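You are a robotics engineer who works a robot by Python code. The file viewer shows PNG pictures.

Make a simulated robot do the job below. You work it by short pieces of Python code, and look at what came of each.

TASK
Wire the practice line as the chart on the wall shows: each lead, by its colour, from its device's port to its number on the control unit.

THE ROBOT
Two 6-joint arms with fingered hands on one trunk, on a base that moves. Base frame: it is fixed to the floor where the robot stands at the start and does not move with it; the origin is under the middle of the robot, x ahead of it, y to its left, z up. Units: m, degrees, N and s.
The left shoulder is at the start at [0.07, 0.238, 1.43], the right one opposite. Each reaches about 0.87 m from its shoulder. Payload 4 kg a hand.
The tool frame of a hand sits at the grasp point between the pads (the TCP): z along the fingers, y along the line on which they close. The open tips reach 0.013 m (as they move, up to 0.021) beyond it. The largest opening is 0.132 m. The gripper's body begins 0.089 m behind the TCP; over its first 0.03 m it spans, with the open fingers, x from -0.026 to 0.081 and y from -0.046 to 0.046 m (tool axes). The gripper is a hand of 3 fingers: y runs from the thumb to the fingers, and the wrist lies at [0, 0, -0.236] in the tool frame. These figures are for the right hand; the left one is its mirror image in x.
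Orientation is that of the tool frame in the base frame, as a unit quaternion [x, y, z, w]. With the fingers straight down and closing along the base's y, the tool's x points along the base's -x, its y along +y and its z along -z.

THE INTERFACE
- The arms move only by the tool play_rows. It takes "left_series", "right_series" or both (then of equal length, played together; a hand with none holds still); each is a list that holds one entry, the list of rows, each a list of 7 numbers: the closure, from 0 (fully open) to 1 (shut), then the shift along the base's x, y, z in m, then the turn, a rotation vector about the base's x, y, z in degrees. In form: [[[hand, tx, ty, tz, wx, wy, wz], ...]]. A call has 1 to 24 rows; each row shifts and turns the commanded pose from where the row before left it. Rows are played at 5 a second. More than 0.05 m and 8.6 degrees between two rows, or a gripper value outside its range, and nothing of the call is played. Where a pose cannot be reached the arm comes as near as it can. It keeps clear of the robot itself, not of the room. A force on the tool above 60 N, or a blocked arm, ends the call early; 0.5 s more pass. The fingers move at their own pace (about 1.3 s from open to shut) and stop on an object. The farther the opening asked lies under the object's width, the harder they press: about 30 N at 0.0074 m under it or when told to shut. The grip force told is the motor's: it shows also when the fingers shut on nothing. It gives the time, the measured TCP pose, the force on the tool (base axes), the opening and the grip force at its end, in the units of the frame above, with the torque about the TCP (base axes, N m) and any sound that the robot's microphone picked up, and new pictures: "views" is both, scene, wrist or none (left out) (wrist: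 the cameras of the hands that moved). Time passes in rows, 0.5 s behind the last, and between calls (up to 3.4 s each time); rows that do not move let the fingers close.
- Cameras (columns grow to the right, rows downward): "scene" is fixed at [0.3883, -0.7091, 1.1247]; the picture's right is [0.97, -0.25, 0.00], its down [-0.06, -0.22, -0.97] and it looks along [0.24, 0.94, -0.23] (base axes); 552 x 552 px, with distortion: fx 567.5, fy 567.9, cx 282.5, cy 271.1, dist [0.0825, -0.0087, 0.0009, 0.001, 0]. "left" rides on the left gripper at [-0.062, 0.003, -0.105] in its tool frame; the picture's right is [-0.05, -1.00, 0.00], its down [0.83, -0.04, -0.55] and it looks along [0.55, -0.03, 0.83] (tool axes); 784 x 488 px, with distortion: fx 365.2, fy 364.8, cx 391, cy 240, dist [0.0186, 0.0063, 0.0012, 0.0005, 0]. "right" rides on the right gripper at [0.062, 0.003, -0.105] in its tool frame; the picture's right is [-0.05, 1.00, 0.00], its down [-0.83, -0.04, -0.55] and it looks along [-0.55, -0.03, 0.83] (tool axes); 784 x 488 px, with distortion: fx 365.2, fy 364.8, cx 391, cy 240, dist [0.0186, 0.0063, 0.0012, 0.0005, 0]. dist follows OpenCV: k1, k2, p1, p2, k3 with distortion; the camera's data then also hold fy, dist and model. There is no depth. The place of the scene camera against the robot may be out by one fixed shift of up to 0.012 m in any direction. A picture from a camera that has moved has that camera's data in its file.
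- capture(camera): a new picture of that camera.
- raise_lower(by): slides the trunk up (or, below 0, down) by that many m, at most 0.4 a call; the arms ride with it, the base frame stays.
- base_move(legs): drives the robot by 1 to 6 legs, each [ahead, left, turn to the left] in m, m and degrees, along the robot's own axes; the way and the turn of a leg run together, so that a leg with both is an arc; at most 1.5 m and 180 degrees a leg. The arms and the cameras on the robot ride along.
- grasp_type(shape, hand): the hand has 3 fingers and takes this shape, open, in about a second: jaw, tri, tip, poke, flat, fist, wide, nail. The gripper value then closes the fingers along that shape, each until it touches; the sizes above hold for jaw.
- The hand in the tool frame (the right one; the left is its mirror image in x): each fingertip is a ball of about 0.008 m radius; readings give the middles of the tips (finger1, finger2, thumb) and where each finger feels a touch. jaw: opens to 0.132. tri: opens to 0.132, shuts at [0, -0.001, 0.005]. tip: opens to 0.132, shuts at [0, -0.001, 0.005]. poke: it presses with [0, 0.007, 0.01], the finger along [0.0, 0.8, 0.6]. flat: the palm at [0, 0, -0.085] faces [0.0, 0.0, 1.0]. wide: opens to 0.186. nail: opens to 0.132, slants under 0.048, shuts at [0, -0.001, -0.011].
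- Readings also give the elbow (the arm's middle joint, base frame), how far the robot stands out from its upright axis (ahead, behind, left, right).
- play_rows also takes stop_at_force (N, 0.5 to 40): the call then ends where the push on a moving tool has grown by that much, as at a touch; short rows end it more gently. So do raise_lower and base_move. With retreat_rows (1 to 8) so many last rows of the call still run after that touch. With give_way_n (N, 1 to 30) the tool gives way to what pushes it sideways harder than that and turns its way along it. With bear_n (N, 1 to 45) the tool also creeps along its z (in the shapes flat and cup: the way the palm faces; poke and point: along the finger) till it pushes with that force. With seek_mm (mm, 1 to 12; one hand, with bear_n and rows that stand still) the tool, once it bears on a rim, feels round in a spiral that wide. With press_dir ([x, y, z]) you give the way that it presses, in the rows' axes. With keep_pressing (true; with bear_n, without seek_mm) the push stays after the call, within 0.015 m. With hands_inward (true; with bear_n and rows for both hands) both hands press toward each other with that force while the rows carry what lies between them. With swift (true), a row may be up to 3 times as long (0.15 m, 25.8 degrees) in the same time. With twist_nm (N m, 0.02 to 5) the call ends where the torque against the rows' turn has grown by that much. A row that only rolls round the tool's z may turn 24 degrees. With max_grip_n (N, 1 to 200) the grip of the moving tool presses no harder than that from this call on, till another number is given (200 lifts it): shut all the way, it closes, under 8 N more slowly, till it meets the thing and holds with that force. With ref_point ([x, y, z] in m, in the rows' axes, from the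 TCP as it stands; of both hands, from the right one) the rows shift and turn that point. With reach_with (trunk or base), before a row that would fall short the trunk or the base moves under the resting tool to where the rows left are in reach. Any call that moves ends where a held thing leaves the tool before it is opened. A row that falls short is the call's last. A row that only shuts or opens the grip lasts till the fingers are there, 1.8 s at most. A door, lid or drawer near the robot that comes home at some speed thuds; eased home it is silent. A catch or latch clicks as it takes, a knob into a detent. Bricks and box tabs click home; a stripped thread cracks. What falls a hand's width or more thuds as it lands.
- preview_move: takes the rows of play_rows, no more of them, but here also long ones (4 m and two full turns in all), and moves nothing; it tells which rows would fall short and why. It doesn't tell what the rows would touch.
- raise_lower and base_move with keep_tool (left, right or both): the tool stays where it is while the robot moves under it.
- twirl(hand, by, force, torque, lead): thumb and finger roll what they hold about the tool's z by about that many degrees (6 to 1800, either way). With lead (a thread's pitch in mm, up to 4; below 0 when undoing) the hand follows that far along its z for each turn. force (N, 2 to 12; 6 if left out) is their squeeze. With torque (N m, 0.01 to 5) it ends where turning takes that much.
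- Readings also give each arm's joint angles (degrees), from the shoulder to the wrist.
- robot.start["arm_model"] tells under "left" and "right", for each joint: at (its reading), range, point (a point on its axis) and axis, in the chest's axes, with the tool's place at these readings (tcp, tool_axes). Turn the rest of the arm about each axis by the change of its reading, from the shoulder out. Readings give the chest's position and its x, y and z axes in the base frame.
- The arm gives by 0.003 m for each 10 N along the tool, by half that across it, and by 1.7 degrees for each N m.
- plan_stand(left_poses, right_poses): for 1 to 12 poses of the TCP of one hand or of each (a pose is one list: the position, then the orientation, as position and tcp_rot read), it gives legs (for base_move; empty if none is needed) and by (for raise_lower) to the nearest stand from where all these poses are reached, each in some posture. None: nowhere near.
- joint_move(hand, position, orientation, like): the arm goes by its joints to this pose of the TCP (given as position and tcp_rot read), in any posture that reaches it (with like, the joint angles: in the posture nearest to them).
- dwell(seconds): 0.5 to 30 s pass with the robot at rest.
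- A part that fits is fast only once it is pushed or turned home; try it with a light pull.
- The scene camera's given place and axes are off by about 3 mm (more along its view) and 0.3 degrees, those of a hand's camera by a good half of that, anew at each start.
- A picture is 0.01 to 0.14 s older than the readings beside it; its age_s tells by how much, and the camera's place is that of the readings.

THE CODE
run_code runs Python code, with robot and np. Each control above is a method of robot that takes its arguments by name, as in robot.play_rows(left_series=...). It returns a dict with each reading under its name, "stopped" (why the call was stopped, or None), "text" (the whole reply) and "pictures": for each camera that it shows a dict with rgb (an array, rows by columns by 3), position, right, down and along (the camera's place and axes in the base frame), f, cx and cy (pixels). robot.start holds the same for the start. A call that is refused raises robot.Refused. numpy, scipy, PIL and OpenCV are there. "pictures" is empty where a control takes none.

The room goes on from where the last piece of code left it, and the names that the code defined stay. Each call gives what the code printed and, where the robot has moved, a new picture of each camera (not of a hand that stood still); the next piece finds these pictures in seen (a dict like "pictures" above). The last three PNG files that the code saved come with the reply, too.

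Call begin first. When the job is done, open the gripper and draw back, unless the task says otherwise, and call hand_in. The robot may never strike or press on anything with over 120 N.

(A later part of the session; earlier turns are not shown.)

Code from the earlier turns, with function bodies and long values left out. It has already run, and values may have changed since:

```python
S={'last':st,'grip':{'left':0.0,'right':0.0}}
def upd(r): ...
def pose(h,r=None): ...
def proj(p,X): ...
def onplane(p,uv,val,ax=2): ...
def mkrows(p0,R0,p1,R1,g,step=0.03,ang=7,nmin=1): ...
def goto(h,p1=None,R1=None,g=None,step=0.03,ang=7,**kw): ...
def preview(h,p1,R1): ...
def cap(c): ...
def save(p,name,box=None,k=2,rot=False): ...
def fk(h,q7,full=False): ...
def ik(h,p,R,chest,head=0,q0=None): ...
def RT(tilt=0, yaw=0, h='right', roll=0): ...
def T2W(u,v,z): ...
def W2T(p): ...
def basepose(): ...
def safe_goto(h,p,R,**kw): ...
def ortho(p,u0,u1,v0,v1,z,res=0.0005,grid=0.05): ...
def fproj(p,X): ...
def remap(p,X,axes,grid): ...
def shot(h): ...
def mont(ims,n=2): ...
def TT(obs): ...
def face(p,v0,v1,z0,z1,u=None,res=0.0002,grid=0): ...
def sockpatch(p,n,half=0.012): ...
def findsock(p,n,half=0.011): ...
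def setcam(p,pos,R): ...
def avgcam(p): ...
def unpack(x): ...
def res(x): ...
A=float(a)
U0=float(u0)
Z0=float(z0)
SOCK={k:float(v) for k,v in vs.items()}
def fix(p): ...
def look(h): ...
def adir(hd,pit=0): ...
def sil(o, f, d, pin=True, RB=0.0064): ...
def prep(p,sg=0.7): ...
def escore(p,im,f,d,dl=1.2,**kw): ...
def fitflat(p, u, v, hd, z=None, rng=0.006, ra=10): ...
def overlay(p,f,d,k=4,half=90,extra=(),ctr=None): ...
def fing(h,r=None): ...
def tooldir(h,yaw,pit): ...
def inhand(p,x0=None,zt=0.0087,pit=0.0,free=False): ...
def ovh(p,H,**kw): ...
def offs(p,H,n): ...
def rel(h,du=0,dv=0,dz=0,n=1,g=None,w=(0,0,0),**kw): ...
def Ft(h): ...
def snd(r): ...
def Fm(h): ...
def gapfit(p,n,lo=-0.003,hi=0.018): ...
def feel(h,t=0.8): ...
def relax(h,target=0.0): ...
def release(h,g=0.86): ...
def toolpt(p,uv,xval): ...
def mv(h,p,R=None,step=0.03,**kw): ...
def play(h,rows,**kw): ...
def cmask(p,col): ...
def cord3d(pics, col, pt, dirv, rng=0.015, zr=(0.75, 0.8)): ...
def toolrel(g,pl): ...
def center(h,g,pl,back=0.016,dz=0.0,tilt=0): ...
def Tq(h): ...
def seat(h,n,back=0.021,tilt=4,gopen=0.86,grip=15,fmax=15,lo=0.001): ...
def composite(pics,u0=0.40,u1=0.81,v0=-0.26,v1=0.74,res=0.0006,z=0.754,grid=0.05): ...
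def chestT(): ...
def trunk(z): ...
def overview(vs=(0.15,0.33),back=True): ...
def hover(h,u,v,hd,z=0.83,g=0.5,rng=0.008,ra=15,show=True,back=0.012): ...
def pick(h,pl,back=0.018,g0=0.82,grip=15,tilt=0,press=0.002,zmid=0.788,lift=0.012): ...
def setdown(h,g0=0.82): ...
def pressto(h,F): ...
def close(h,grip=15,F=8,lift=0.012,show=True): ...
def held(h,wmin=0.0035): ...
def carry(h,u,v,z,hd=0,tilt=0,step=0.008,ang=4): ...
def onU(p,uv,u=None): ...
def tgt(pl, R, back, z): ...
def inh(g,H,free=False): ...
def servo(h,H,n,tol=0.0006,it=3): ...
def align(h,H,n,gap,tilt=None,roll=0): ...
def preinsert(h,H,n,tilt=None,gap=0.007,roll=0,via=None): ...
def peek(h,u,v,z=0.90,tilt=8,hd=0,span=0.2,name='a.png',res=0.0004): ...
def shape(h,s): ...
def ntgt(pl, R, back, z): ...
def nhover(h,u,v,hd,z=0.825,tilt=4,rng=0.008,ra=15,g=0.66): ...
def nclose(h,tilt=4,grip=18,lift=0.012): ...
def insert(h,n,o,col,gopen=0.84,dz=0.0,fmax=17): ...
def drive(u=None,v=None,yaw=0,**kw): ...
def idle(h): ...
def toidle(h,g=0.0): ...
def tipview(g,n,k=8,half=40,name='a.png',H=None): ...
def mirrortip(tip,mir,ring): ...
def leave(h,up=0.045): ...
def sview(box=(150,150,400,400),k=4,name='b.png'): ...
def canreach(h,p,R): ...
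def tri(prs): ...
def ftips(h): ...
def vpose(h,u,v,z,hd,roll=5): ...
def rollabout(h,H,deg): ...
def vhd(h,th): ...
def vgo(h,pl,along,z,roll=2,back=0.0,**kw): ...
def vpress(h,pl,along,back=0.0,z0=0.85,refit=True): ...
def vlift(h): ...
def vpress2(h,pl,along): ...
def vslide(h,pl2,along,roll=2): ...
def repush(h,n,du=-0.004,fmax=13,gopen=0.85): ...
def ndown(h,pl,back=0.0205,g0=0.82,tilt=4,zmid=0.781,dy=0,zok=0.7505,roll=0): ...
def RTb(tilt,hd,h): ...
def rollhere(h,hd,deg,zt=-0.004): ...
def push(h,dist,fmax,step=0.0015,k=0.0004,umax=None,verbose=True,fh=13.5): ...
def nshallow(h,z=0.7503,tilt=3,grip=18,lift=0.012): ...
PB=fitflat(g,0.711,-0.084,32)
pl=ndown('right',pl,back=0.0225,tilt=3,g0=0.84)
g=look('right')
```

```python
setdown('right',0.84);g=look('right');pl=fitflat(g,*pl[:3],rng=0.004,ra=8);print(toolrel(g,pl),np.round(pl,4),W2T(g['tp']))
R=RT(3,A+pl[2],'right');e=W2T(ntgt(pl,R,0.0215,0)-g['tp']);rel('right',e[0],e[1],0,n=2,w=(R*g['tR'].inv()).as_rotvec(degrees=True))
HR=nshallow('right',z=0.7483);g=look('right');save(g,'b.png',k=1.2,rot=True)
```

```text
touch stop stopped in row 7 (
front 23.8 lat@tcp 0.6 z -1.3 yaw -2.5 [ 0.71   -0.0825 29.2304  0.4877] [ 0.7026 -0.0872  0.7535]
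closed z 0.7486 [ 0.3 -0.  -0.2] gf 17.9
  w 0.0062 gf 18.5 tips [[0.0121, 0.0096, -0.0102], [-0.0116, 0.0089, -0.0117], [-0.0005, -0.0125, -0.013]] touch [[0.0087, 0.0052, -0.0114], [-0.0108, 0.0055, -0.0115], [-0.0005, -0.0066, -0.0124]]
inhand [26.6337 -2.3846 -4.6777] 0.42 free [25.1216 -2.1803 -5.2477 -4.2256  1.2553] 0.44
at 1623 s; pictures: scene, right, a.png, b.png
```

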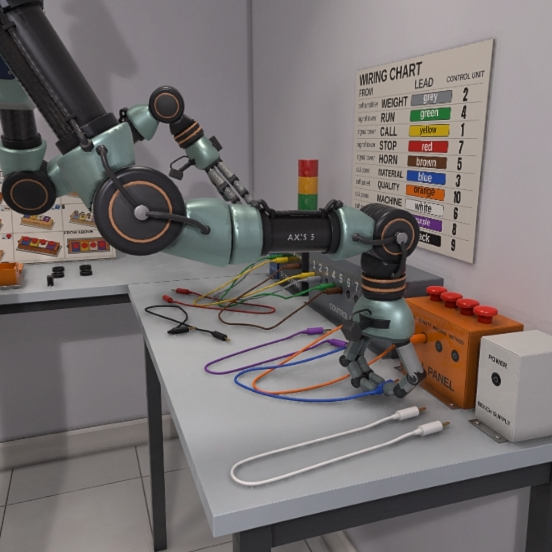

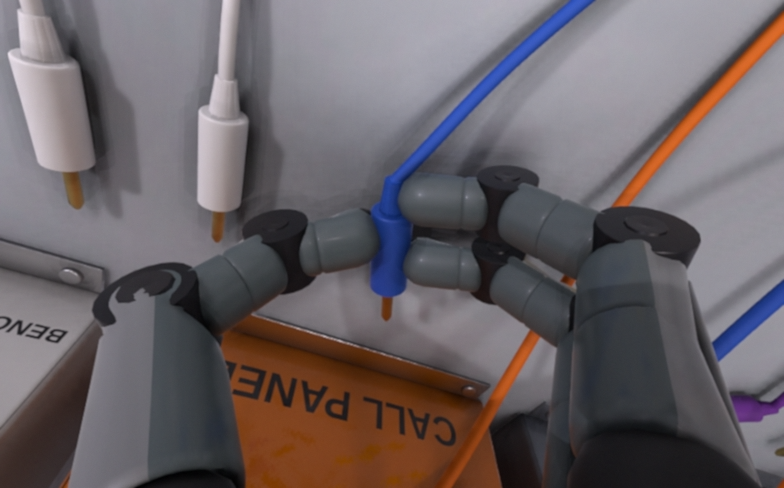

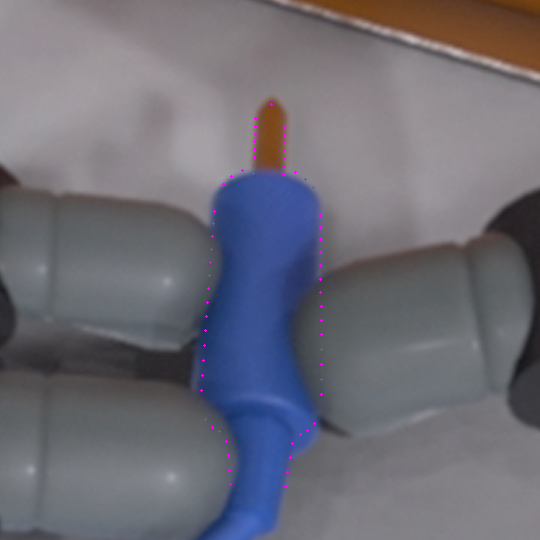

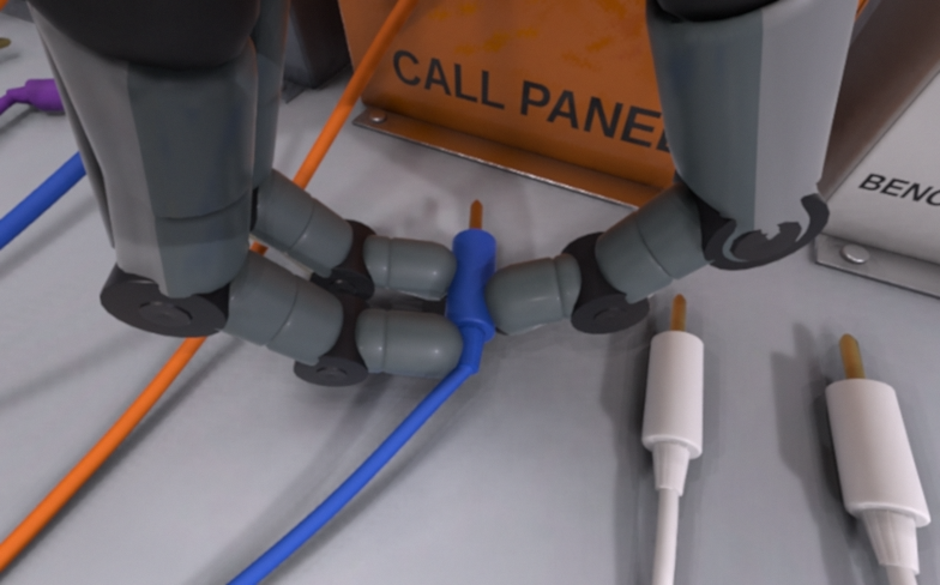

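```python
def tz(h):
    t=S['last'].get(h+'_touch') or []
    zs=[x[2] for x in t if x];return float(np.mean(zs)) if len(zs)>=2 else 0.0
def nmedium(h,pl,z=0.7494,back=0.022,tilt=3,tries=5,lo=-0.0088,hi=-0.0055,roll=0,g0=0.85):
    for i in range(tries):
        g=look(h);pl=fitflat(g,*pl[:3],rng=0.003,ra=6)
        R=RT(tilt,A+pl[2],h,roll);e=W2T(ntgt(pl,R,back,0)-g['tp']);dz=z-W2T(g['tp'])[2] if i==0 else dz
        rel(h,e[0],e[1],dz,n=2,w=(R*g['tR'].inv()).as_rotvec(degrees=True));upd(robot.dwell(seconds=0.5))
        play(h,[[1,0,0,0,0,0,0]]*3,max_grip_n=18);upd(robot.dwell(seconds=0.8));t=tz(h);w=S['last'][h+'_gripper_width']
        print(i,'z %.4f'%W2T(pose(h)[0])[2],'tz %.4f'%t,'w',w,'gf',S['last'][h+'_gripper_force'],Fm(h))
        if lo<=t<=hi and w>=0.0036: break
        dz=0.0006 if t<lo else -0.0006
        if i<tries-1: play(h,[[g0,0,0,0,0,0,0]]*2);upd(robot.dwell(seconds=0.5))
    rel(h,dz=0.012,n=4);upd(robot.dwell(seconds=0.8));fing(h);t=tz(h)
    zt=float(np.clip(t+0.0018,-0.010,-0.002))
    g=look(h);H=inhand(g,zt=zt,pit=-tilt);H['zt']=zt;H['pit']=-tilt;Hf=inh(g,H,True)
    print('zt',zt,'inhand',H['x'],round(H['sc'],2),'free',Hf['x'],round(Hf['sc'],2));save(ovh(g,H,k=3),'a.png',k=1)
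    return H
rel('right',dz=-0.012,n=5,stop_at_force=2.5);play('right',[[0.85,0,0,0,0,0,0]]*2);upd(robot.dwell(seconds=0.6))
HR=nmedium('right',pl)
```

```text
0 z 0.7493 tz -0.0069 w 0.0057 gf 18.1 [-0.1  0.2 -0.1]
  w 0.0053 gf 17.7 tips [[0.0117, 0.0104, -0.0109], [-0.0121, 0.0099, -0.0106], [-0.0002, -0.0127, -0.0118]] touch [[0.0069, 0.0051, -0.0062], [-0.011, 0.0038, -0.0064], [-0.001, -0.0073, -0.0077]]
zt -0.004966666666666666 inhand [23.2519 -1.4659 -3.1813] 0.44 free [25.2557 -1.6411 -2.9061 -2.0605 -1.3082] 0.44
at 1631 s; pictures: scene, right, a.png
```

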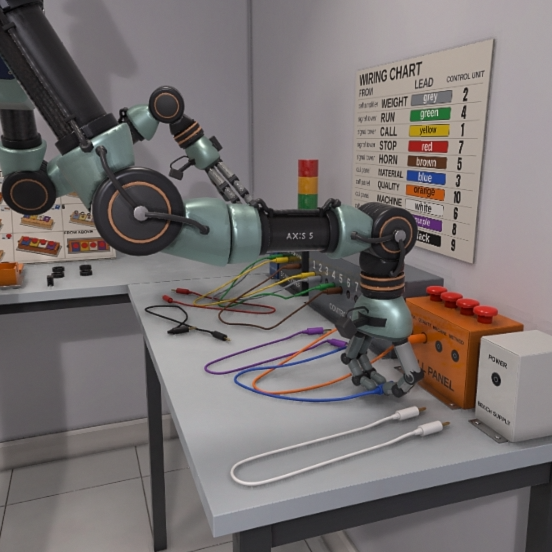

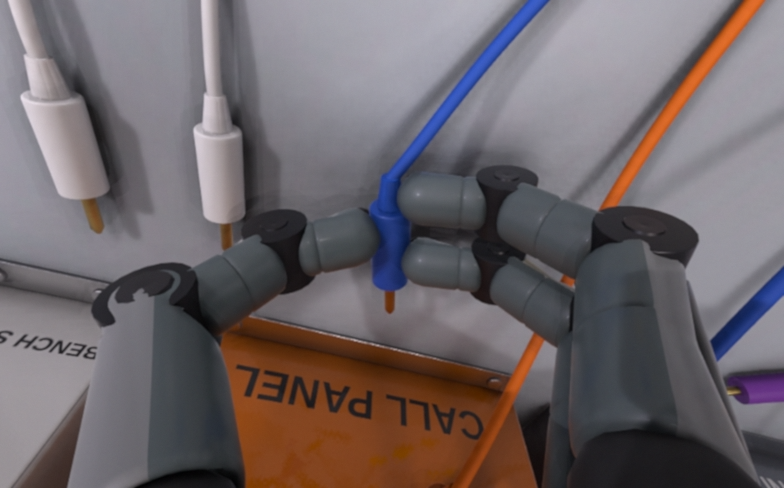

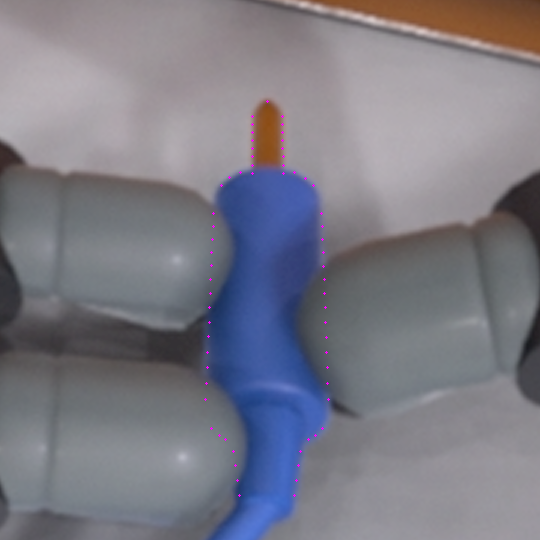

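```python
rel('right',du=-0.01,dv=-0.012,dz=0.10,n=13);held('right')
carry('right',0.62,-0.07,0.92,hd=0,tilt=10,step=0.008)
r=upd(robot.raise_lower(by=0.13,stop_at_force=10));held('right');s1=cap('scene')
drive(u=0.15,v=0.31,stop_at_force=10);held('right');s2=cap('scene')
drive(u=0.15,v=0.31,yaw=22,stop_at_force=10);held('right');s3=cap('scene');print(W2T(pose('right')[0]))
save(np.hstack([s['rgb'][130:440,170:430] for s in (s1,s2,s3)]),'a.png',k=2)
```

```text
carry [ 0.4  0.3 -0.6] 0.0054;base [0.1498 0.3129] 0.4 None
base [0.1532 0.314 ] 21.7 None
[0.6668 0.2514 1.05  ]
at 1653 s; pictures: scene, right, left, a.png
```

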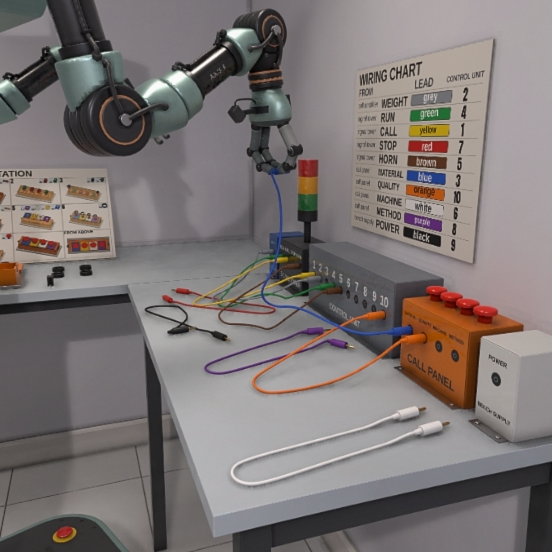

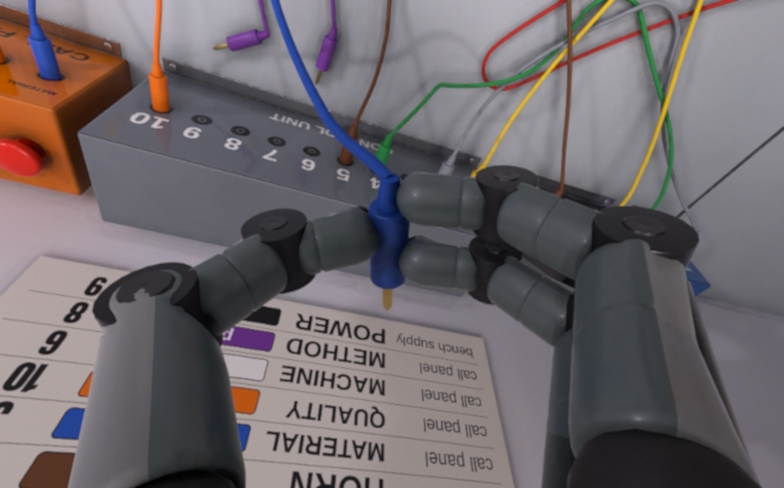

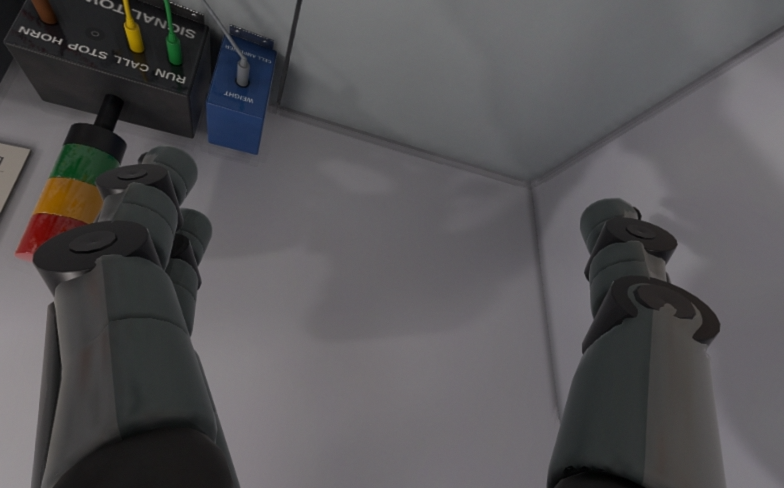

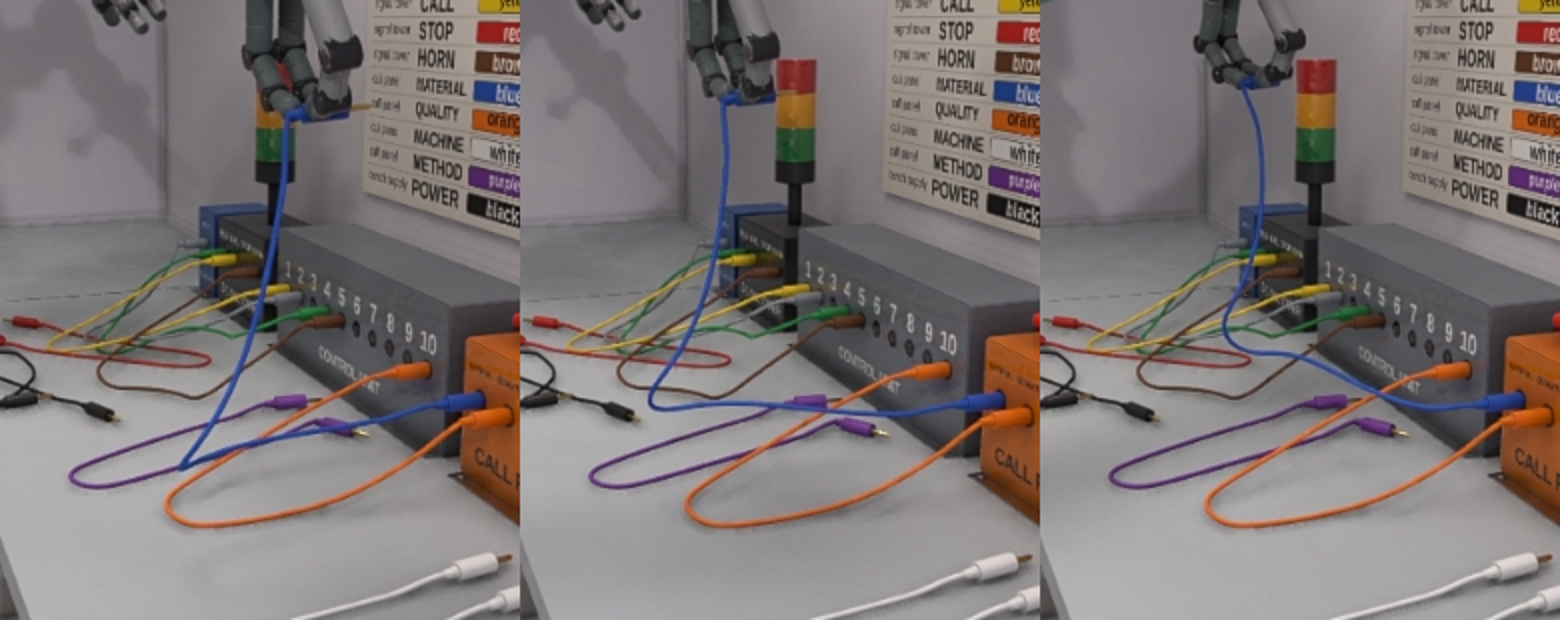

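```python
carry('right',0.63,0.255,1.03,hd=10,tilt=12,step=0.008)
r=upd(robot.raise_lower(by=-0.13,stop_at_force=10));held('right')
carry('right',0.63,0.27,0.86,hd=3,tilt=5,step=0.008)
drive(u=0.17,v=0.33,yaw=24,keep_tool='right');held('right')
g=look('right');HR=inh(g,HR);p,R=align('right',HR,'3',0.010,3,-5)
mv('right',p+T2W(-0.003,0,0.022),R,step=0.008,ang=4);held('right')
r=mv('right',p+T2W(0,0,0.004),R,step=0.003,stop_at_force=2.5);feel('right',0.6);fing('right')
g=look('right');HR=inh(g,HR);o=offs(g,HR,'3');save(g,'a.png',box=(200,120,600,400),k=3,rot=True);sview((130,220,420,420),k=3.5)
```

```text
carry [-0.6 -0.7  0.1] 0.0048;  carry [ 0.   0.2 -0.6] 0.0048;base [0.167  0.3236] 24.5 None
  w 0.0033 gf 18.0 tips [[0.0119, 0.008, -0.0118], [-0.0127, 0.0094, -0.0099], [-0.0002, -0.0127, -0.0118]] touch [[0.0103, 0.0024, -0.0091], [-0.0116, 0.0037, -0.005], [-0.0024, -0.0068, -0.0065]]
Traceback (most recent call last):
  File "code171", line 6, in <module>
    mv('right',p+T2W(-0.003,0,0.022),R,step=0.008,ang=4);held('right')
                                                         ~~~~^^^^^^^^^
  File "code66", line 4, in held
    if r[h+'_gripper_width']<wmin or not r.get(h+'_touch'): fing(h);raise RuntimeError('grip doubtful')
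                                                                    ^^^^^^^^^^^^^^^^^^^^^^^^^^^^^^^^^^^
RuntimeError: grip doubtful
at 1671 s; pictures: scene, right, left
```

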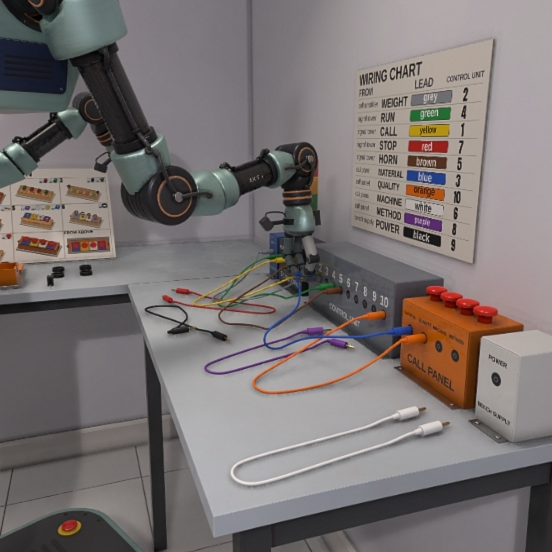

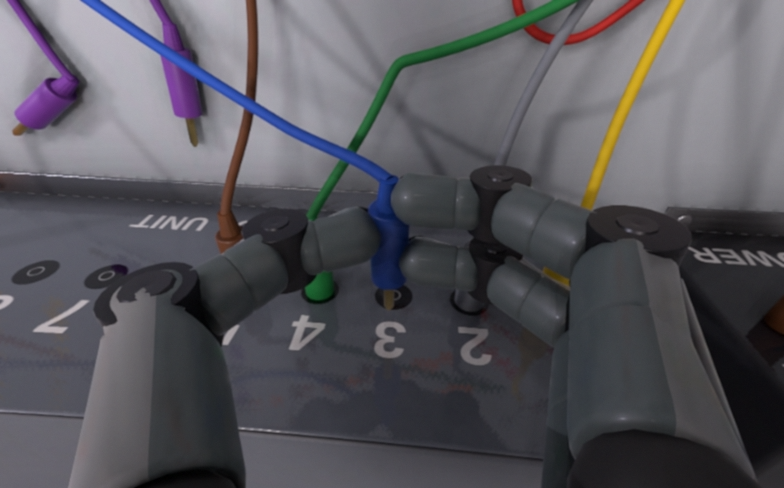

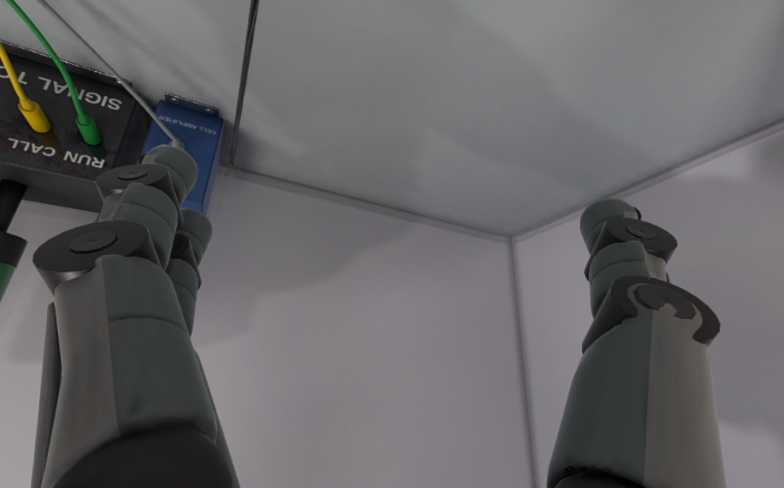

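```python
g=look('right');print(W2T(g['tp']))
Hf=inh(g,HR,True);print('free',Hf['x'],Hf['sc'])
for zt in (-0.003,-0.0045,-0.006):
    for pit in (-3,2,7):
        K=inhand(g,HR['x'],zt=zt,pit=pit);print(zt,pit,np.round(K['x'],1),round(K['sc'],3))
save(ovh(g,Hf,k=4),'a.png',k=1);sview((260,230,350,310),k=10)
```

```text
[0.7426 0.3134 0.8351]
free [23.5352 -1.8534 -3.2826 -4.6256 -4.5076] 0.3402299903838683
-0.003 -3 [24.4 -1.9 -3.2] 0.34
-0.003 2 [23.5 -1.8 -3.3] 0.33
-0.003 7 [22.8 -1.7 -3.1] 0.323
-0.0045 -3 [23.  -1.8 -3.3] 0.338
-0.0045 2 [24.  -1.9 -3.1] 0.324
-0.0045 7 [23.7 -1.8 -2.9] 0.304
-0.006 -3 [22.1 -1.7 -3.3] 0.332
-0.006 2 [22.8 -1.7 -3.2] 0.32
-0.006 7 [22.4 -1.7 -3.2] 0.3
at 1671 s; pictures: a.png, b.png
```

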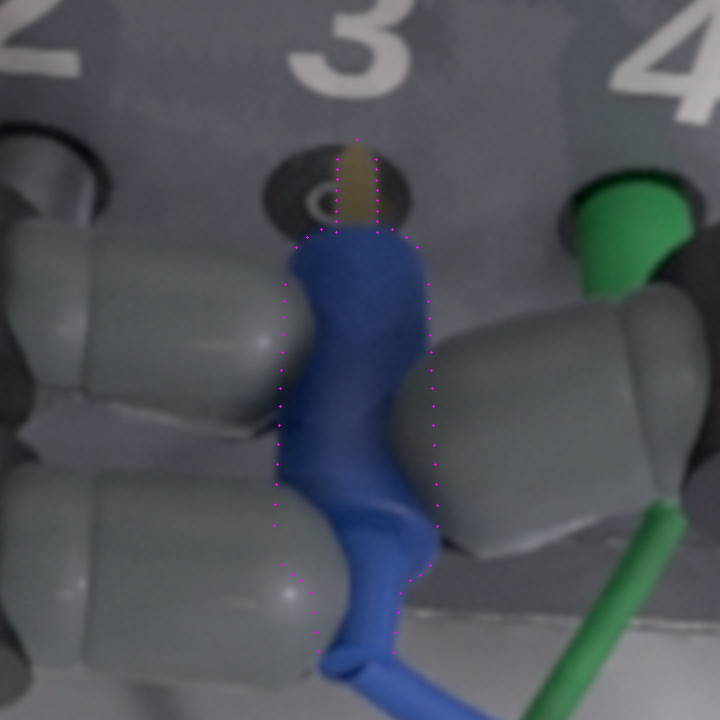

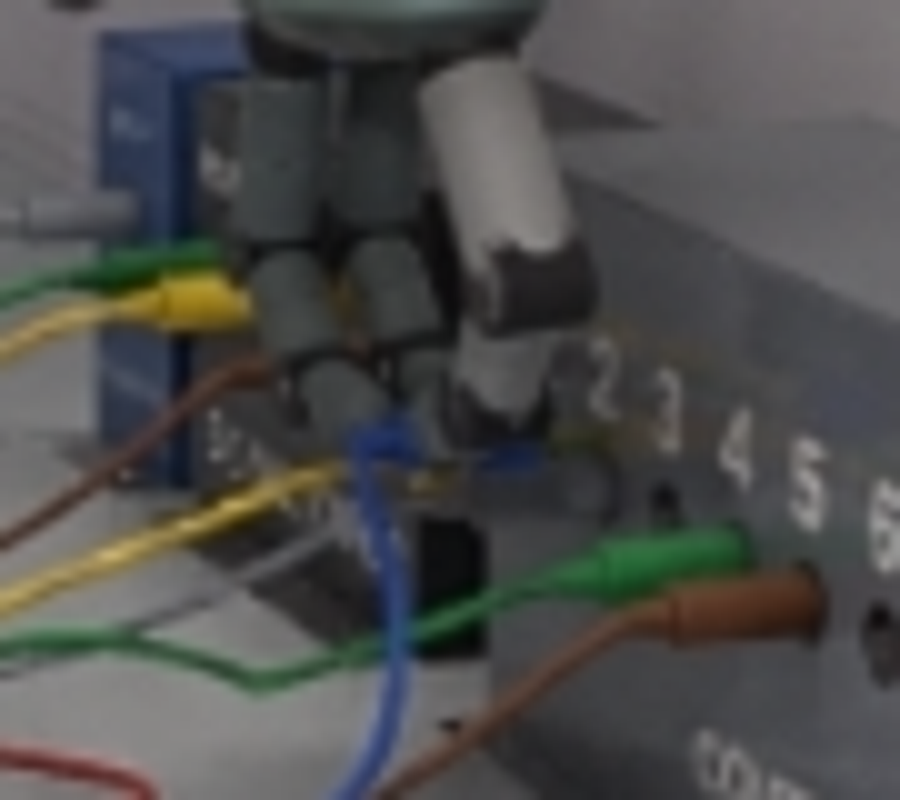

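```python
def held(h,wmin=0.002):
    r=S['last']
    if r[h+'_gripper_width']<wmin or not r.get(h+'_touch'): fing(h);raise RuntimeError('grip doubtful')
HR['zt']=-0.004;HR['pit']=-4;HR=inh(g,HR)
p,R=align('right',HR,'3',0.008,4,-4)
r=mv('right',p,R,step=0.003,stop_at_force=3);feel('right',0.6);fing('right')
g,HR,o=servo('right',HR,'3',it=2);print(Fm('right'),Tq('right'));tipview(g,'3',H=HR,name='c.png');save(g,'a.png',box=(200,120,600,400),k=2,rot=True)
```

```text
[0.7468 0.3124 0.816 ] Fm [-0.7 -0.1  1.6] T [ 0.06 -0.05  0.07] gf 17.7 w 0.0033 []
  w 0.0033 gf 17.7 tips [[0.0119, 0.008, -0.0118], [-0.0127, 0.0094, -0.0099], [-0.0002, -0.0127, -0.0118]] touch [[0.0103, 0.0033, -0.0091], [-0.0107, 0.0044, -0.005], [-0.0026, -0.007, -0.007]]
socket-tip mm (u,v,z) [ 7.36  1.29 -0.31] ring [0.13 0.62 0.9 ] yaw 0.7 pitch -0.5
socket-tip mm (u,v,z) [ 7.74  0.89 -0.3 ] ring [-0.08  0.19  0.91] yaw 0.5 pitch -0.5
socket-tip mm (u,v,z) [ 8.78 -0.75 -0.88] ring [ 0.14 -1.21  0.91] yaw 0.5 pitch -0.5
[-1.1 -1.2  3. ] [ 0.1  -0.03  0.05]
at 1676 s; pictures: scene, right, c.png, a.png
```

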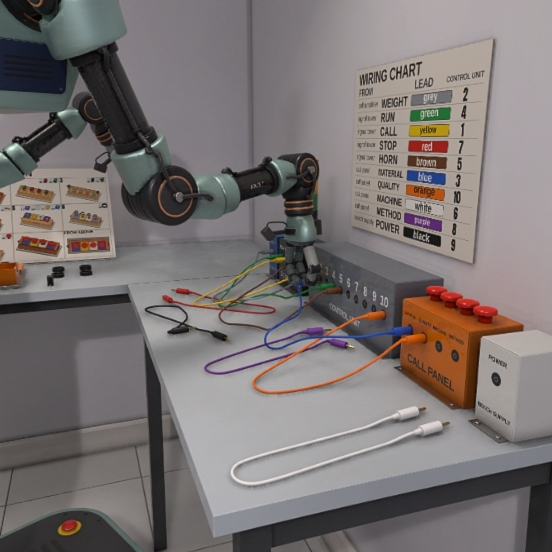

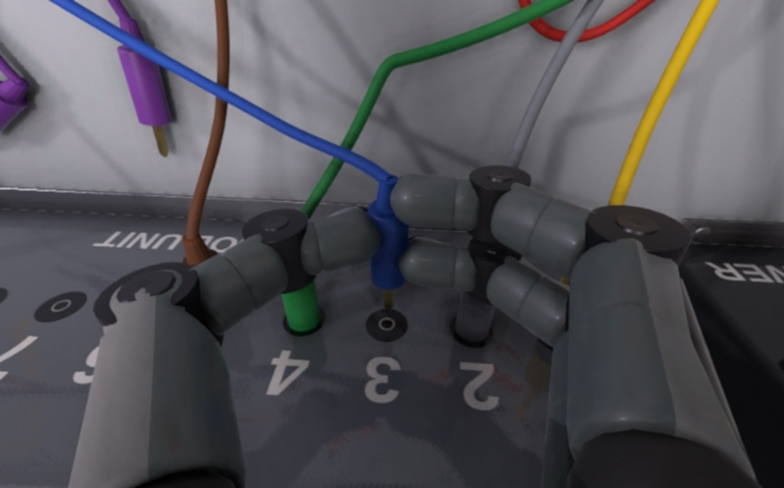

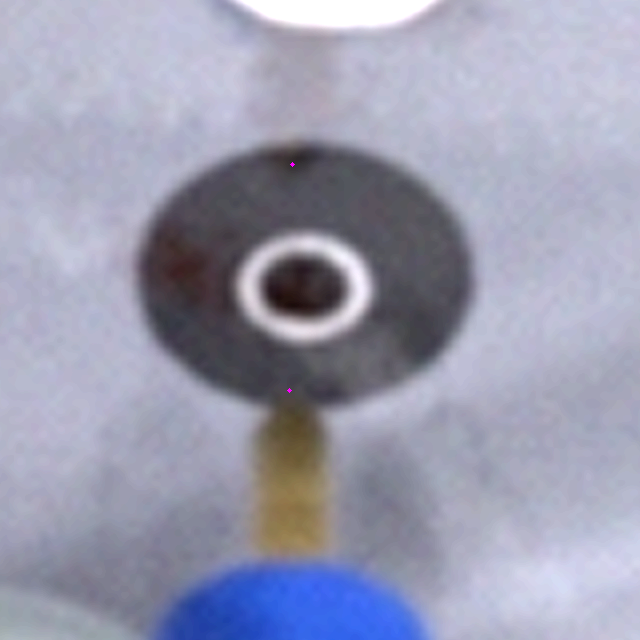

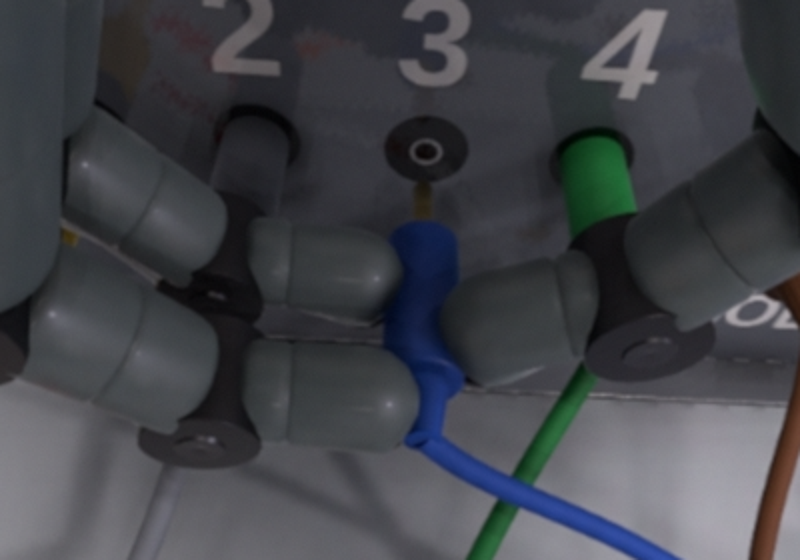

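```python
o=mirrortip((290,392),(292,175),(304,286))
rollabout('right',HR,2)
rel('right',du=0.004,dv=o[1],n=2,stop_at_force=4);upd(robot.dwell(seconds=0.6));g=look('right');HR=inh(g,HR);o=offs(g,HR,'3');print(Fm('right'),Tq('right'));tipview(g,'3',H=HR,name='c.png')
```

```text
socket-tip [ 8.42 -0.69 -0.34]
F [-0.5 -0.   1.7]
socket-tip mm (u,v,z) [ 3.48 -0.08  0.43] ring [ 0.61 -1.08  0.89] yaw 0.6 pitch -0.1
[-1.5 -0.7  2.2] [ 0.08 -0.08  0.06]
at 1678 s; pictures: scene, right, c.png
```

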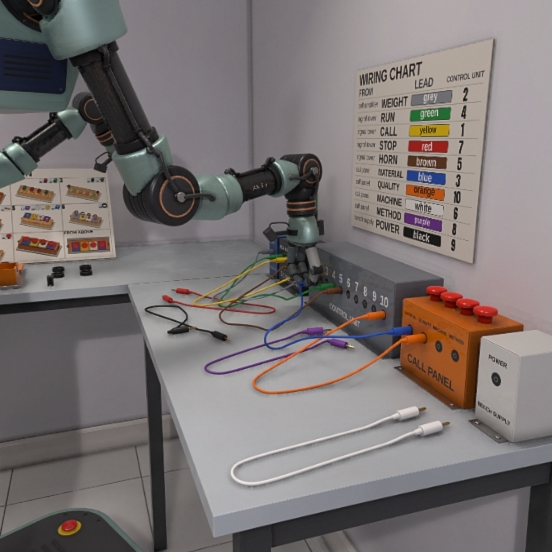

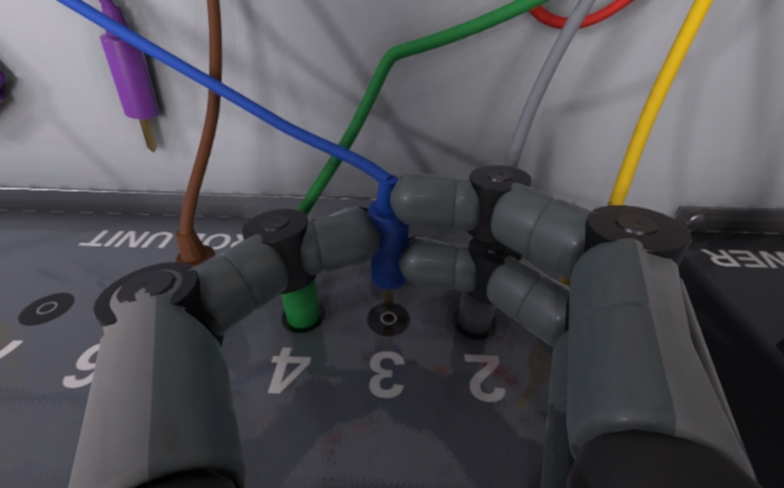

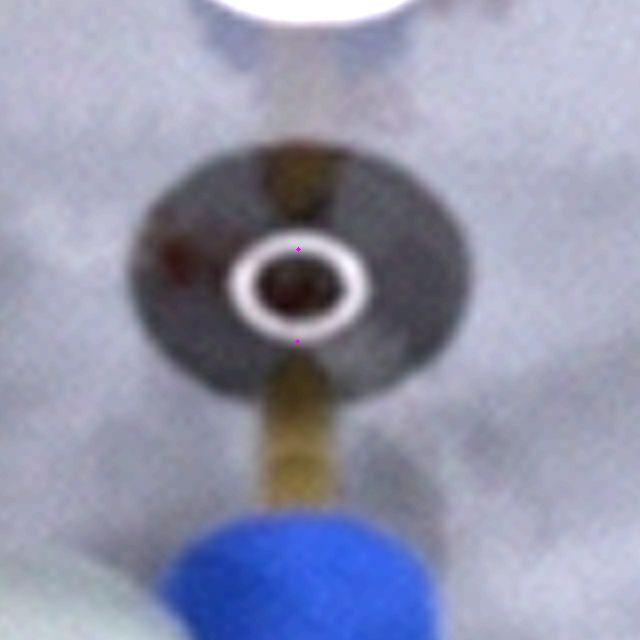

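```python
def push2(h,dist,fmax,bias=(0,0),step=0.0015,k=0.0004,nofb=0.0,fh=13.5):
    snap=False;f=np.zeros(3);done=0;log=[];after=0;b=np.array([0,*bias])
    for i in range(int(np.ceil(dist/step))+10):
        e=(f-b) if (i and done>=nofb) else np.zeros(3)
        side=np.hypot(e[1],e[2]);du=step if side<2 else 0.0006
        d=T2W(du,np.clip(k*e[1],-0.0008,0.0008) if abs(e[1])>0.6 else 0,np.clip(k*e[2],-0.0008,0.0008) if abs(e[2])>0.6 else 0)
        g_=S['grip'][h]
        r=play(h,[[g_,*map(float,d),0,0,0]]+[[g_,0,0,0,0,0,0]]*3);done+=du
        f=Fm(h);u=W2T(pose(h)[0])[0];t=Tq(h);log.append('%.1f:%.0f,%.0f,%.0f[%.2f]'%(u*1e3,*f,t[2]))
        if snap: after+=1
        if r.get('heard')=='snap': snap=True;log.append('SNAP')
        if np.abs(t).max()>0.42: log.append('TORQUE');break
        if f[0]<-fmax or (done>=dist and not snap) or (snap and ((f[0]<-fh and after>=2) or after>=6)):break
    print('  ',' '.join(log),'T',Tq(h))
    return snap
snap=push2('right',0.012,8,bias=(-0.7,2.0),nofb=0.007);fing('right')
g=look('right');x,sc_,fd_=gapfit(g,'3',0.004,0.02);print(x,sc_);save(overlay(g,*fd_,k=3),'a.png',k=1)
```

```text
750.9:-3,-1,3[0.10] 751.0:-6,-1,3[0.18] 750.5:-10,-2,5[0.31] T [ 0.2  -0.21  0.31]
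  w 0.0031 gf 18.2 tips [[0.0119, 0.008, -0.0118], [-0.0127, 0.0094, -0.0099], [-0.0002, -0.0127, -0.0118]] touch [[0.0105, 0.0031, -0.009], [-0.0173, 0.0323, -0.0096], [-0.0017, -0.0065, -0.0052]]
[14.3178  2.8433  2.738 ] 0.2971979955113248
at 1681 s; pictures: scene, a.png
```

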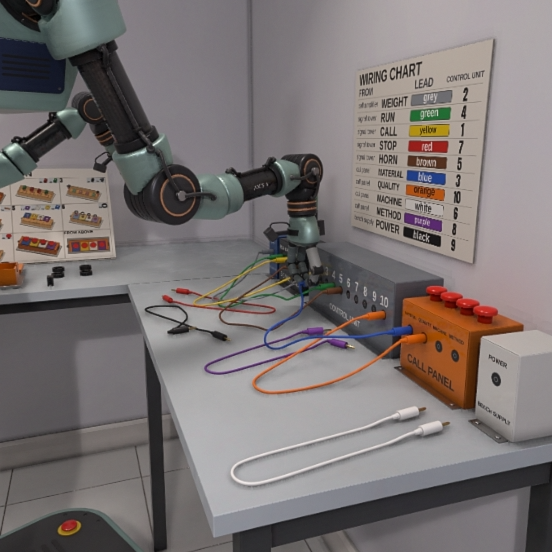

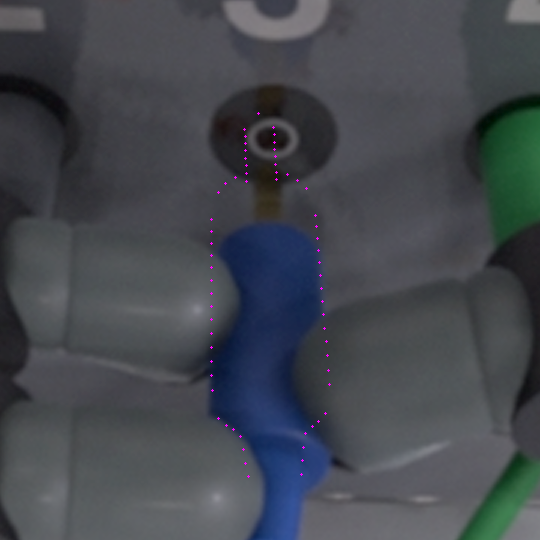

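```python
rel('right',du=-0.0055,n=3);feel('right',0.6)
g=look('right');HR=inh(g,HR)
rollabout('right',HR,5.5);fing('right')
g,HR,o=servo('right',HR,'3',it=2);print(Fm('right'),Tq('right'));tipview(g,'3',H=HR,name='c.png')
```

```text
[0.7504 0.3148 0.8142] Fm [-0.3 -0.1  2.6] T [ 0.09 -0.05 -0.01] gf 18.2 w 0.0031 []
F [-0.3  0.3  0.3]
  w 0.0031 gf 18.1 tips [[0.0119, 0.008, -0.0118], [-0.0127, 0.0094, -0.0099], [-0.0002, -0.0127, -0.0118]] touch [[0.0105, 0.003, -0.0093], [-0.0111, 0.0032, -0.005], [-0.0025, -0.0069, -0.0071]]
socket-tip mm (u,v,z) [ 4.56 -0.04  1.28] ring [ 0.49 -0.53  0.82] yaw 0.8 pitch -0.5
socket-tip mm (u,v,z) [ 4.59 -0.58 -0.25] ring [ 0.24 -0.08  0.84] yaw 0.7 pitch -0.4
[-0.1  0.3 -0.2] [-0.01 -0.01 -0.01]
at 1686 s; pictures: scene, right, c.png
```

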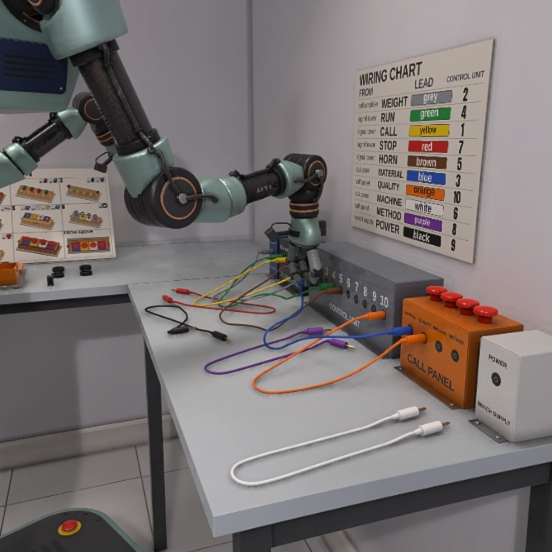

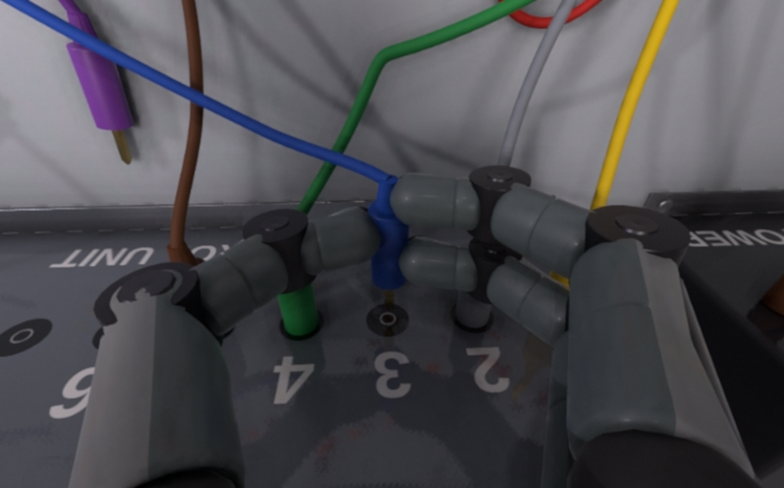

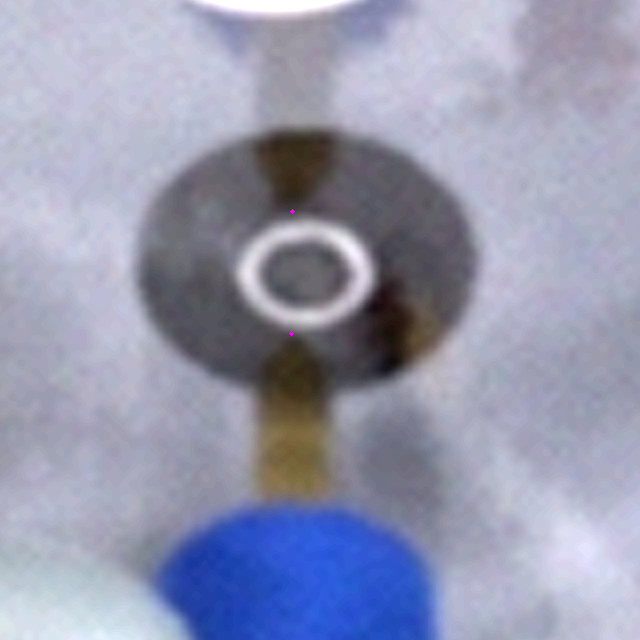

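```python
rel('right',du=0.001,dv=-0.0006)
snap=push2('right',0.014,6,nofb=0.004);fing('right')
g=look('right');x,sc_,fd_=gapfit(g,'3',0.004,0.022);print(x,sc_);save(overlay(g,*fd_,k=3),'a.png',k=1)
```

```text
751.9:-0,-0,0[0.00] 753.9:-0,0,1[-0.01] 756.2:-0,0,0[-0.02] 756.7:-1,0,1[-0.02] 757.3:-2,0,0[-0.04] 757.9:-3,-0,0[-0.11] 759.9:-5,0,1[-0.10] 760.1:-7,0,2[-0.16] T [-0.13 -0.01 -0.16]
  w 0.0021 gf 18.4 tips [[0.0119, 0.008, -0.0118], [-0.0127, 0.0094, -0.0099], [-0.0002, -0.0127, -0.0118]] touch [[0.01, 0.003, -0.0094], [-0.0133, 0.0045, -0.0054], [-0.003, -0.007, -0.0055]]
[10.7855  1.0457  0.7534] 0.31945383186010934
at 1693 s; pictures: scene, right, a.png
```

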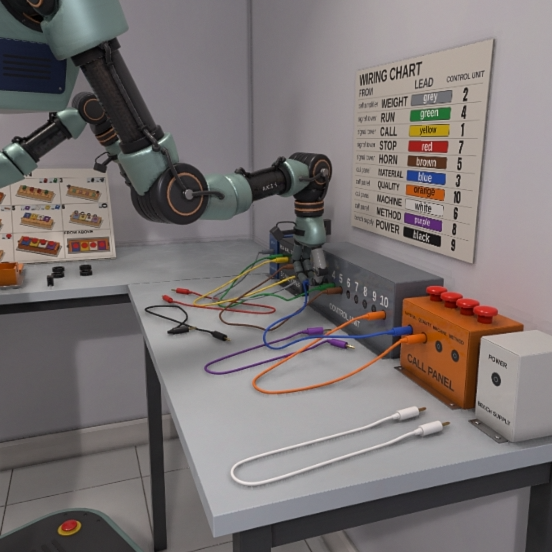

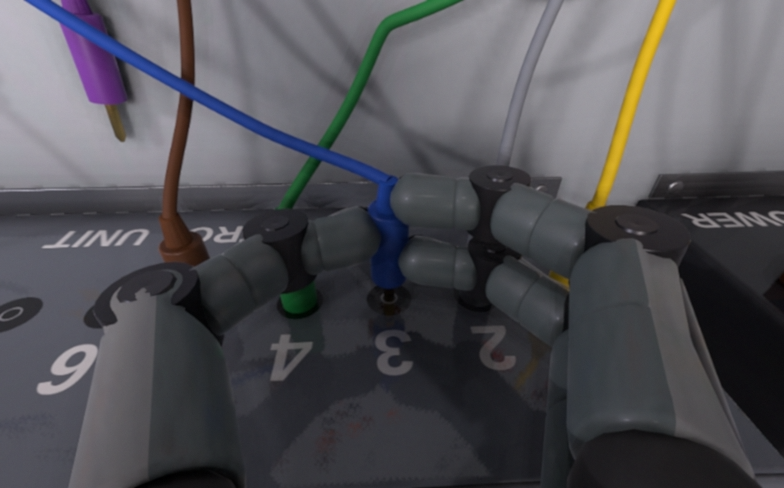

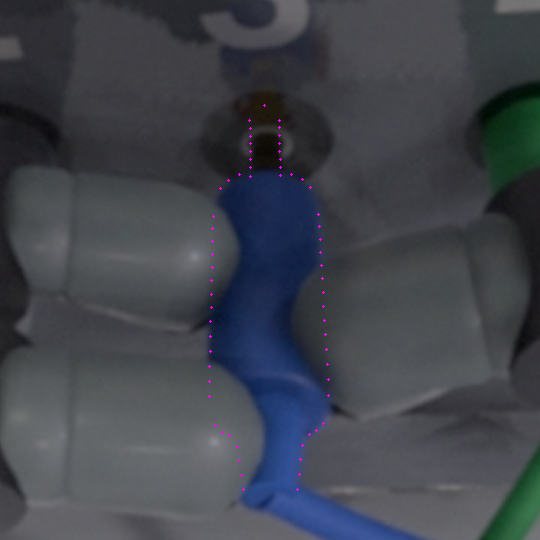

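```python
rel('right',du=-0.003,n=2);feel('right',0.5)
rollabout('right',HR,-5.5);print(Tq('right'))
f0=Fm('right')
snap=push2('right',0.022,12,bias=(0,max(f0[2],1.0)),nofb=0.004);fing('right')
g=look('right');x,sc_,fd_=gapfit(g,'3',-0.002,0.014);print(x,sc_);save(overlay(g,*fd_,k=3),'a.png',k=1)
```

```text
[0.76   0.3154 0.8166] Fm [-2.3  0.5 -0.3] T [-0.1   0.03 -0.06] gf 17.9 w 0.0023 []
F [-0.2 -1.   2.3]
[0.23 0.08 0.02]
   759.1:-3,0,2[0.03] 759.3:-6,-0,3[0.12] 759.9:-9,-1,4[0.12] 760.3:-11,-1,4[0.07] 761.6:-11,-0,3[0.12] 762.0:-13,-0,3[0.13] T [ 0.21 -0.02  0.13]
  w 0.0022 gf 18.3 tips [[0.0119, 0.0082, -0.011], [-0.0127, 0.0094, -0.0099], [-0.0007, -0.013, -0.0108]] touch [[0.0093, 0.0012, -0.0063], [-0.0144, 0.0046, -0.0043], [-0.0027, -0.0064, -0.0073]]
[9.3184 0.9797 1.0843] 0.3284960546318376
at 1701 s; pictures: scene, right, a.png
```

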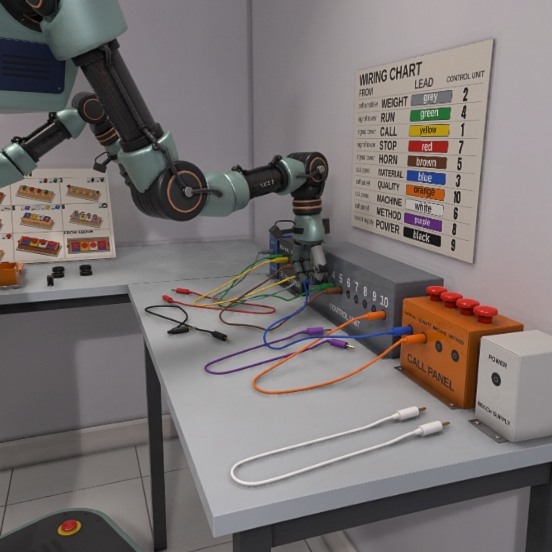

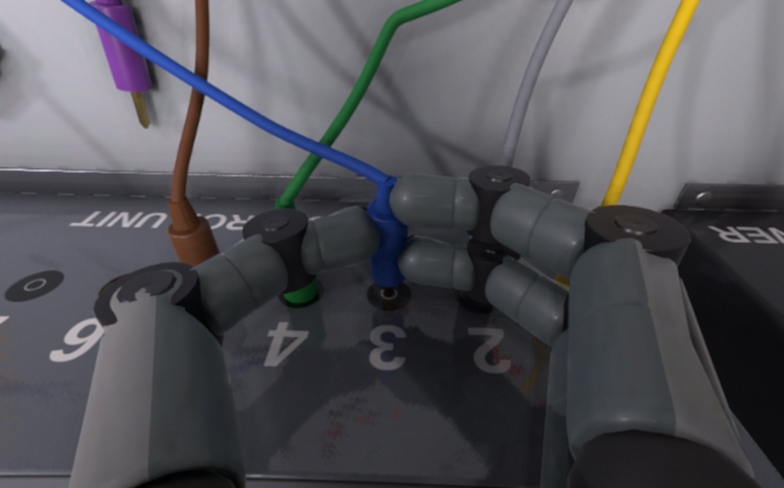

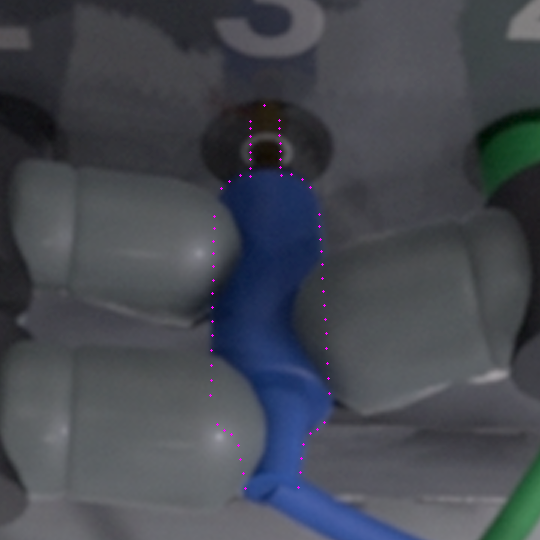

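```python
release('right',0.87);upd(robot.dwell(seconds=0.5));print(Fm('right'))
rel('right',du=-0.004,dz=0.02,n=5);rel('right',du=-0.008,dz=0.035,n=3)
shape('right','jaw');play('right',[[0.86,0,0,0,0,0,0]]*4);upd(robot.dwell(seconds=0.6))
g=look('right');x,sc_,fd_=gapfit(g,'3',0.004,0.016);print('gap',x,sc_)
def jawdown(h,n,gap,back=0.022,dz=0.006,tilt=4,roll=0):
    R=RT(tilt,A,h,roll);t=T2W(U0-gap-back,SOCK[n],Z0+dz)
    mv(h,t+T2W(0,0,0.018),R,step=0.008);upd(robot.dwell(seconds=0.5))
    g=look(h);x,sc_,fd_=gapfit(g,n,gap-0.004,gap+0.004);print('gap',x,round(sc_,2))
    t=T2W(U0-x[0]*1e-3-back,SOCK[n]+x[1]*1e-3,Z0+dz);e=W2T(t-g['tp'])
    rel(h,e[0],e[1],0);r=rel(h,dz=e[2],n=8,stop_at_force=2.5);feel(h,0.6);fing(h)
    return x[0]*1e-3
gp=jawdown('right','3',x[0]*1e-3)
g=look('right');save(g,'a.png',box=(200,120,600,400),k=2.5,rot=True)
```

```text
[-0.2 -0.5  1.1]
gap [10.5071  0.1154  0.4207] 0.46199788689090493
gap [11.1984  0.941   0.7018] 0.44
touch stop stopped in row 8 (
[0.7636 0.314  0.8257] Fm [-0.  -1.6  0.7] T [ 0.02 -0.07 -0.03] gf 0.1 w 0.0191 []
  w 0.0191 gf 0.1 tips [[0.0121, 0.017, 0.0044], [-0.0116, 0.0168, 0.0045], [0.0002, -0.018, 0.0038]] touch [None, [-0.0111, 0.0309, 0.0029], None]
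at 1718 s; pictures: scene, right, a.png
```

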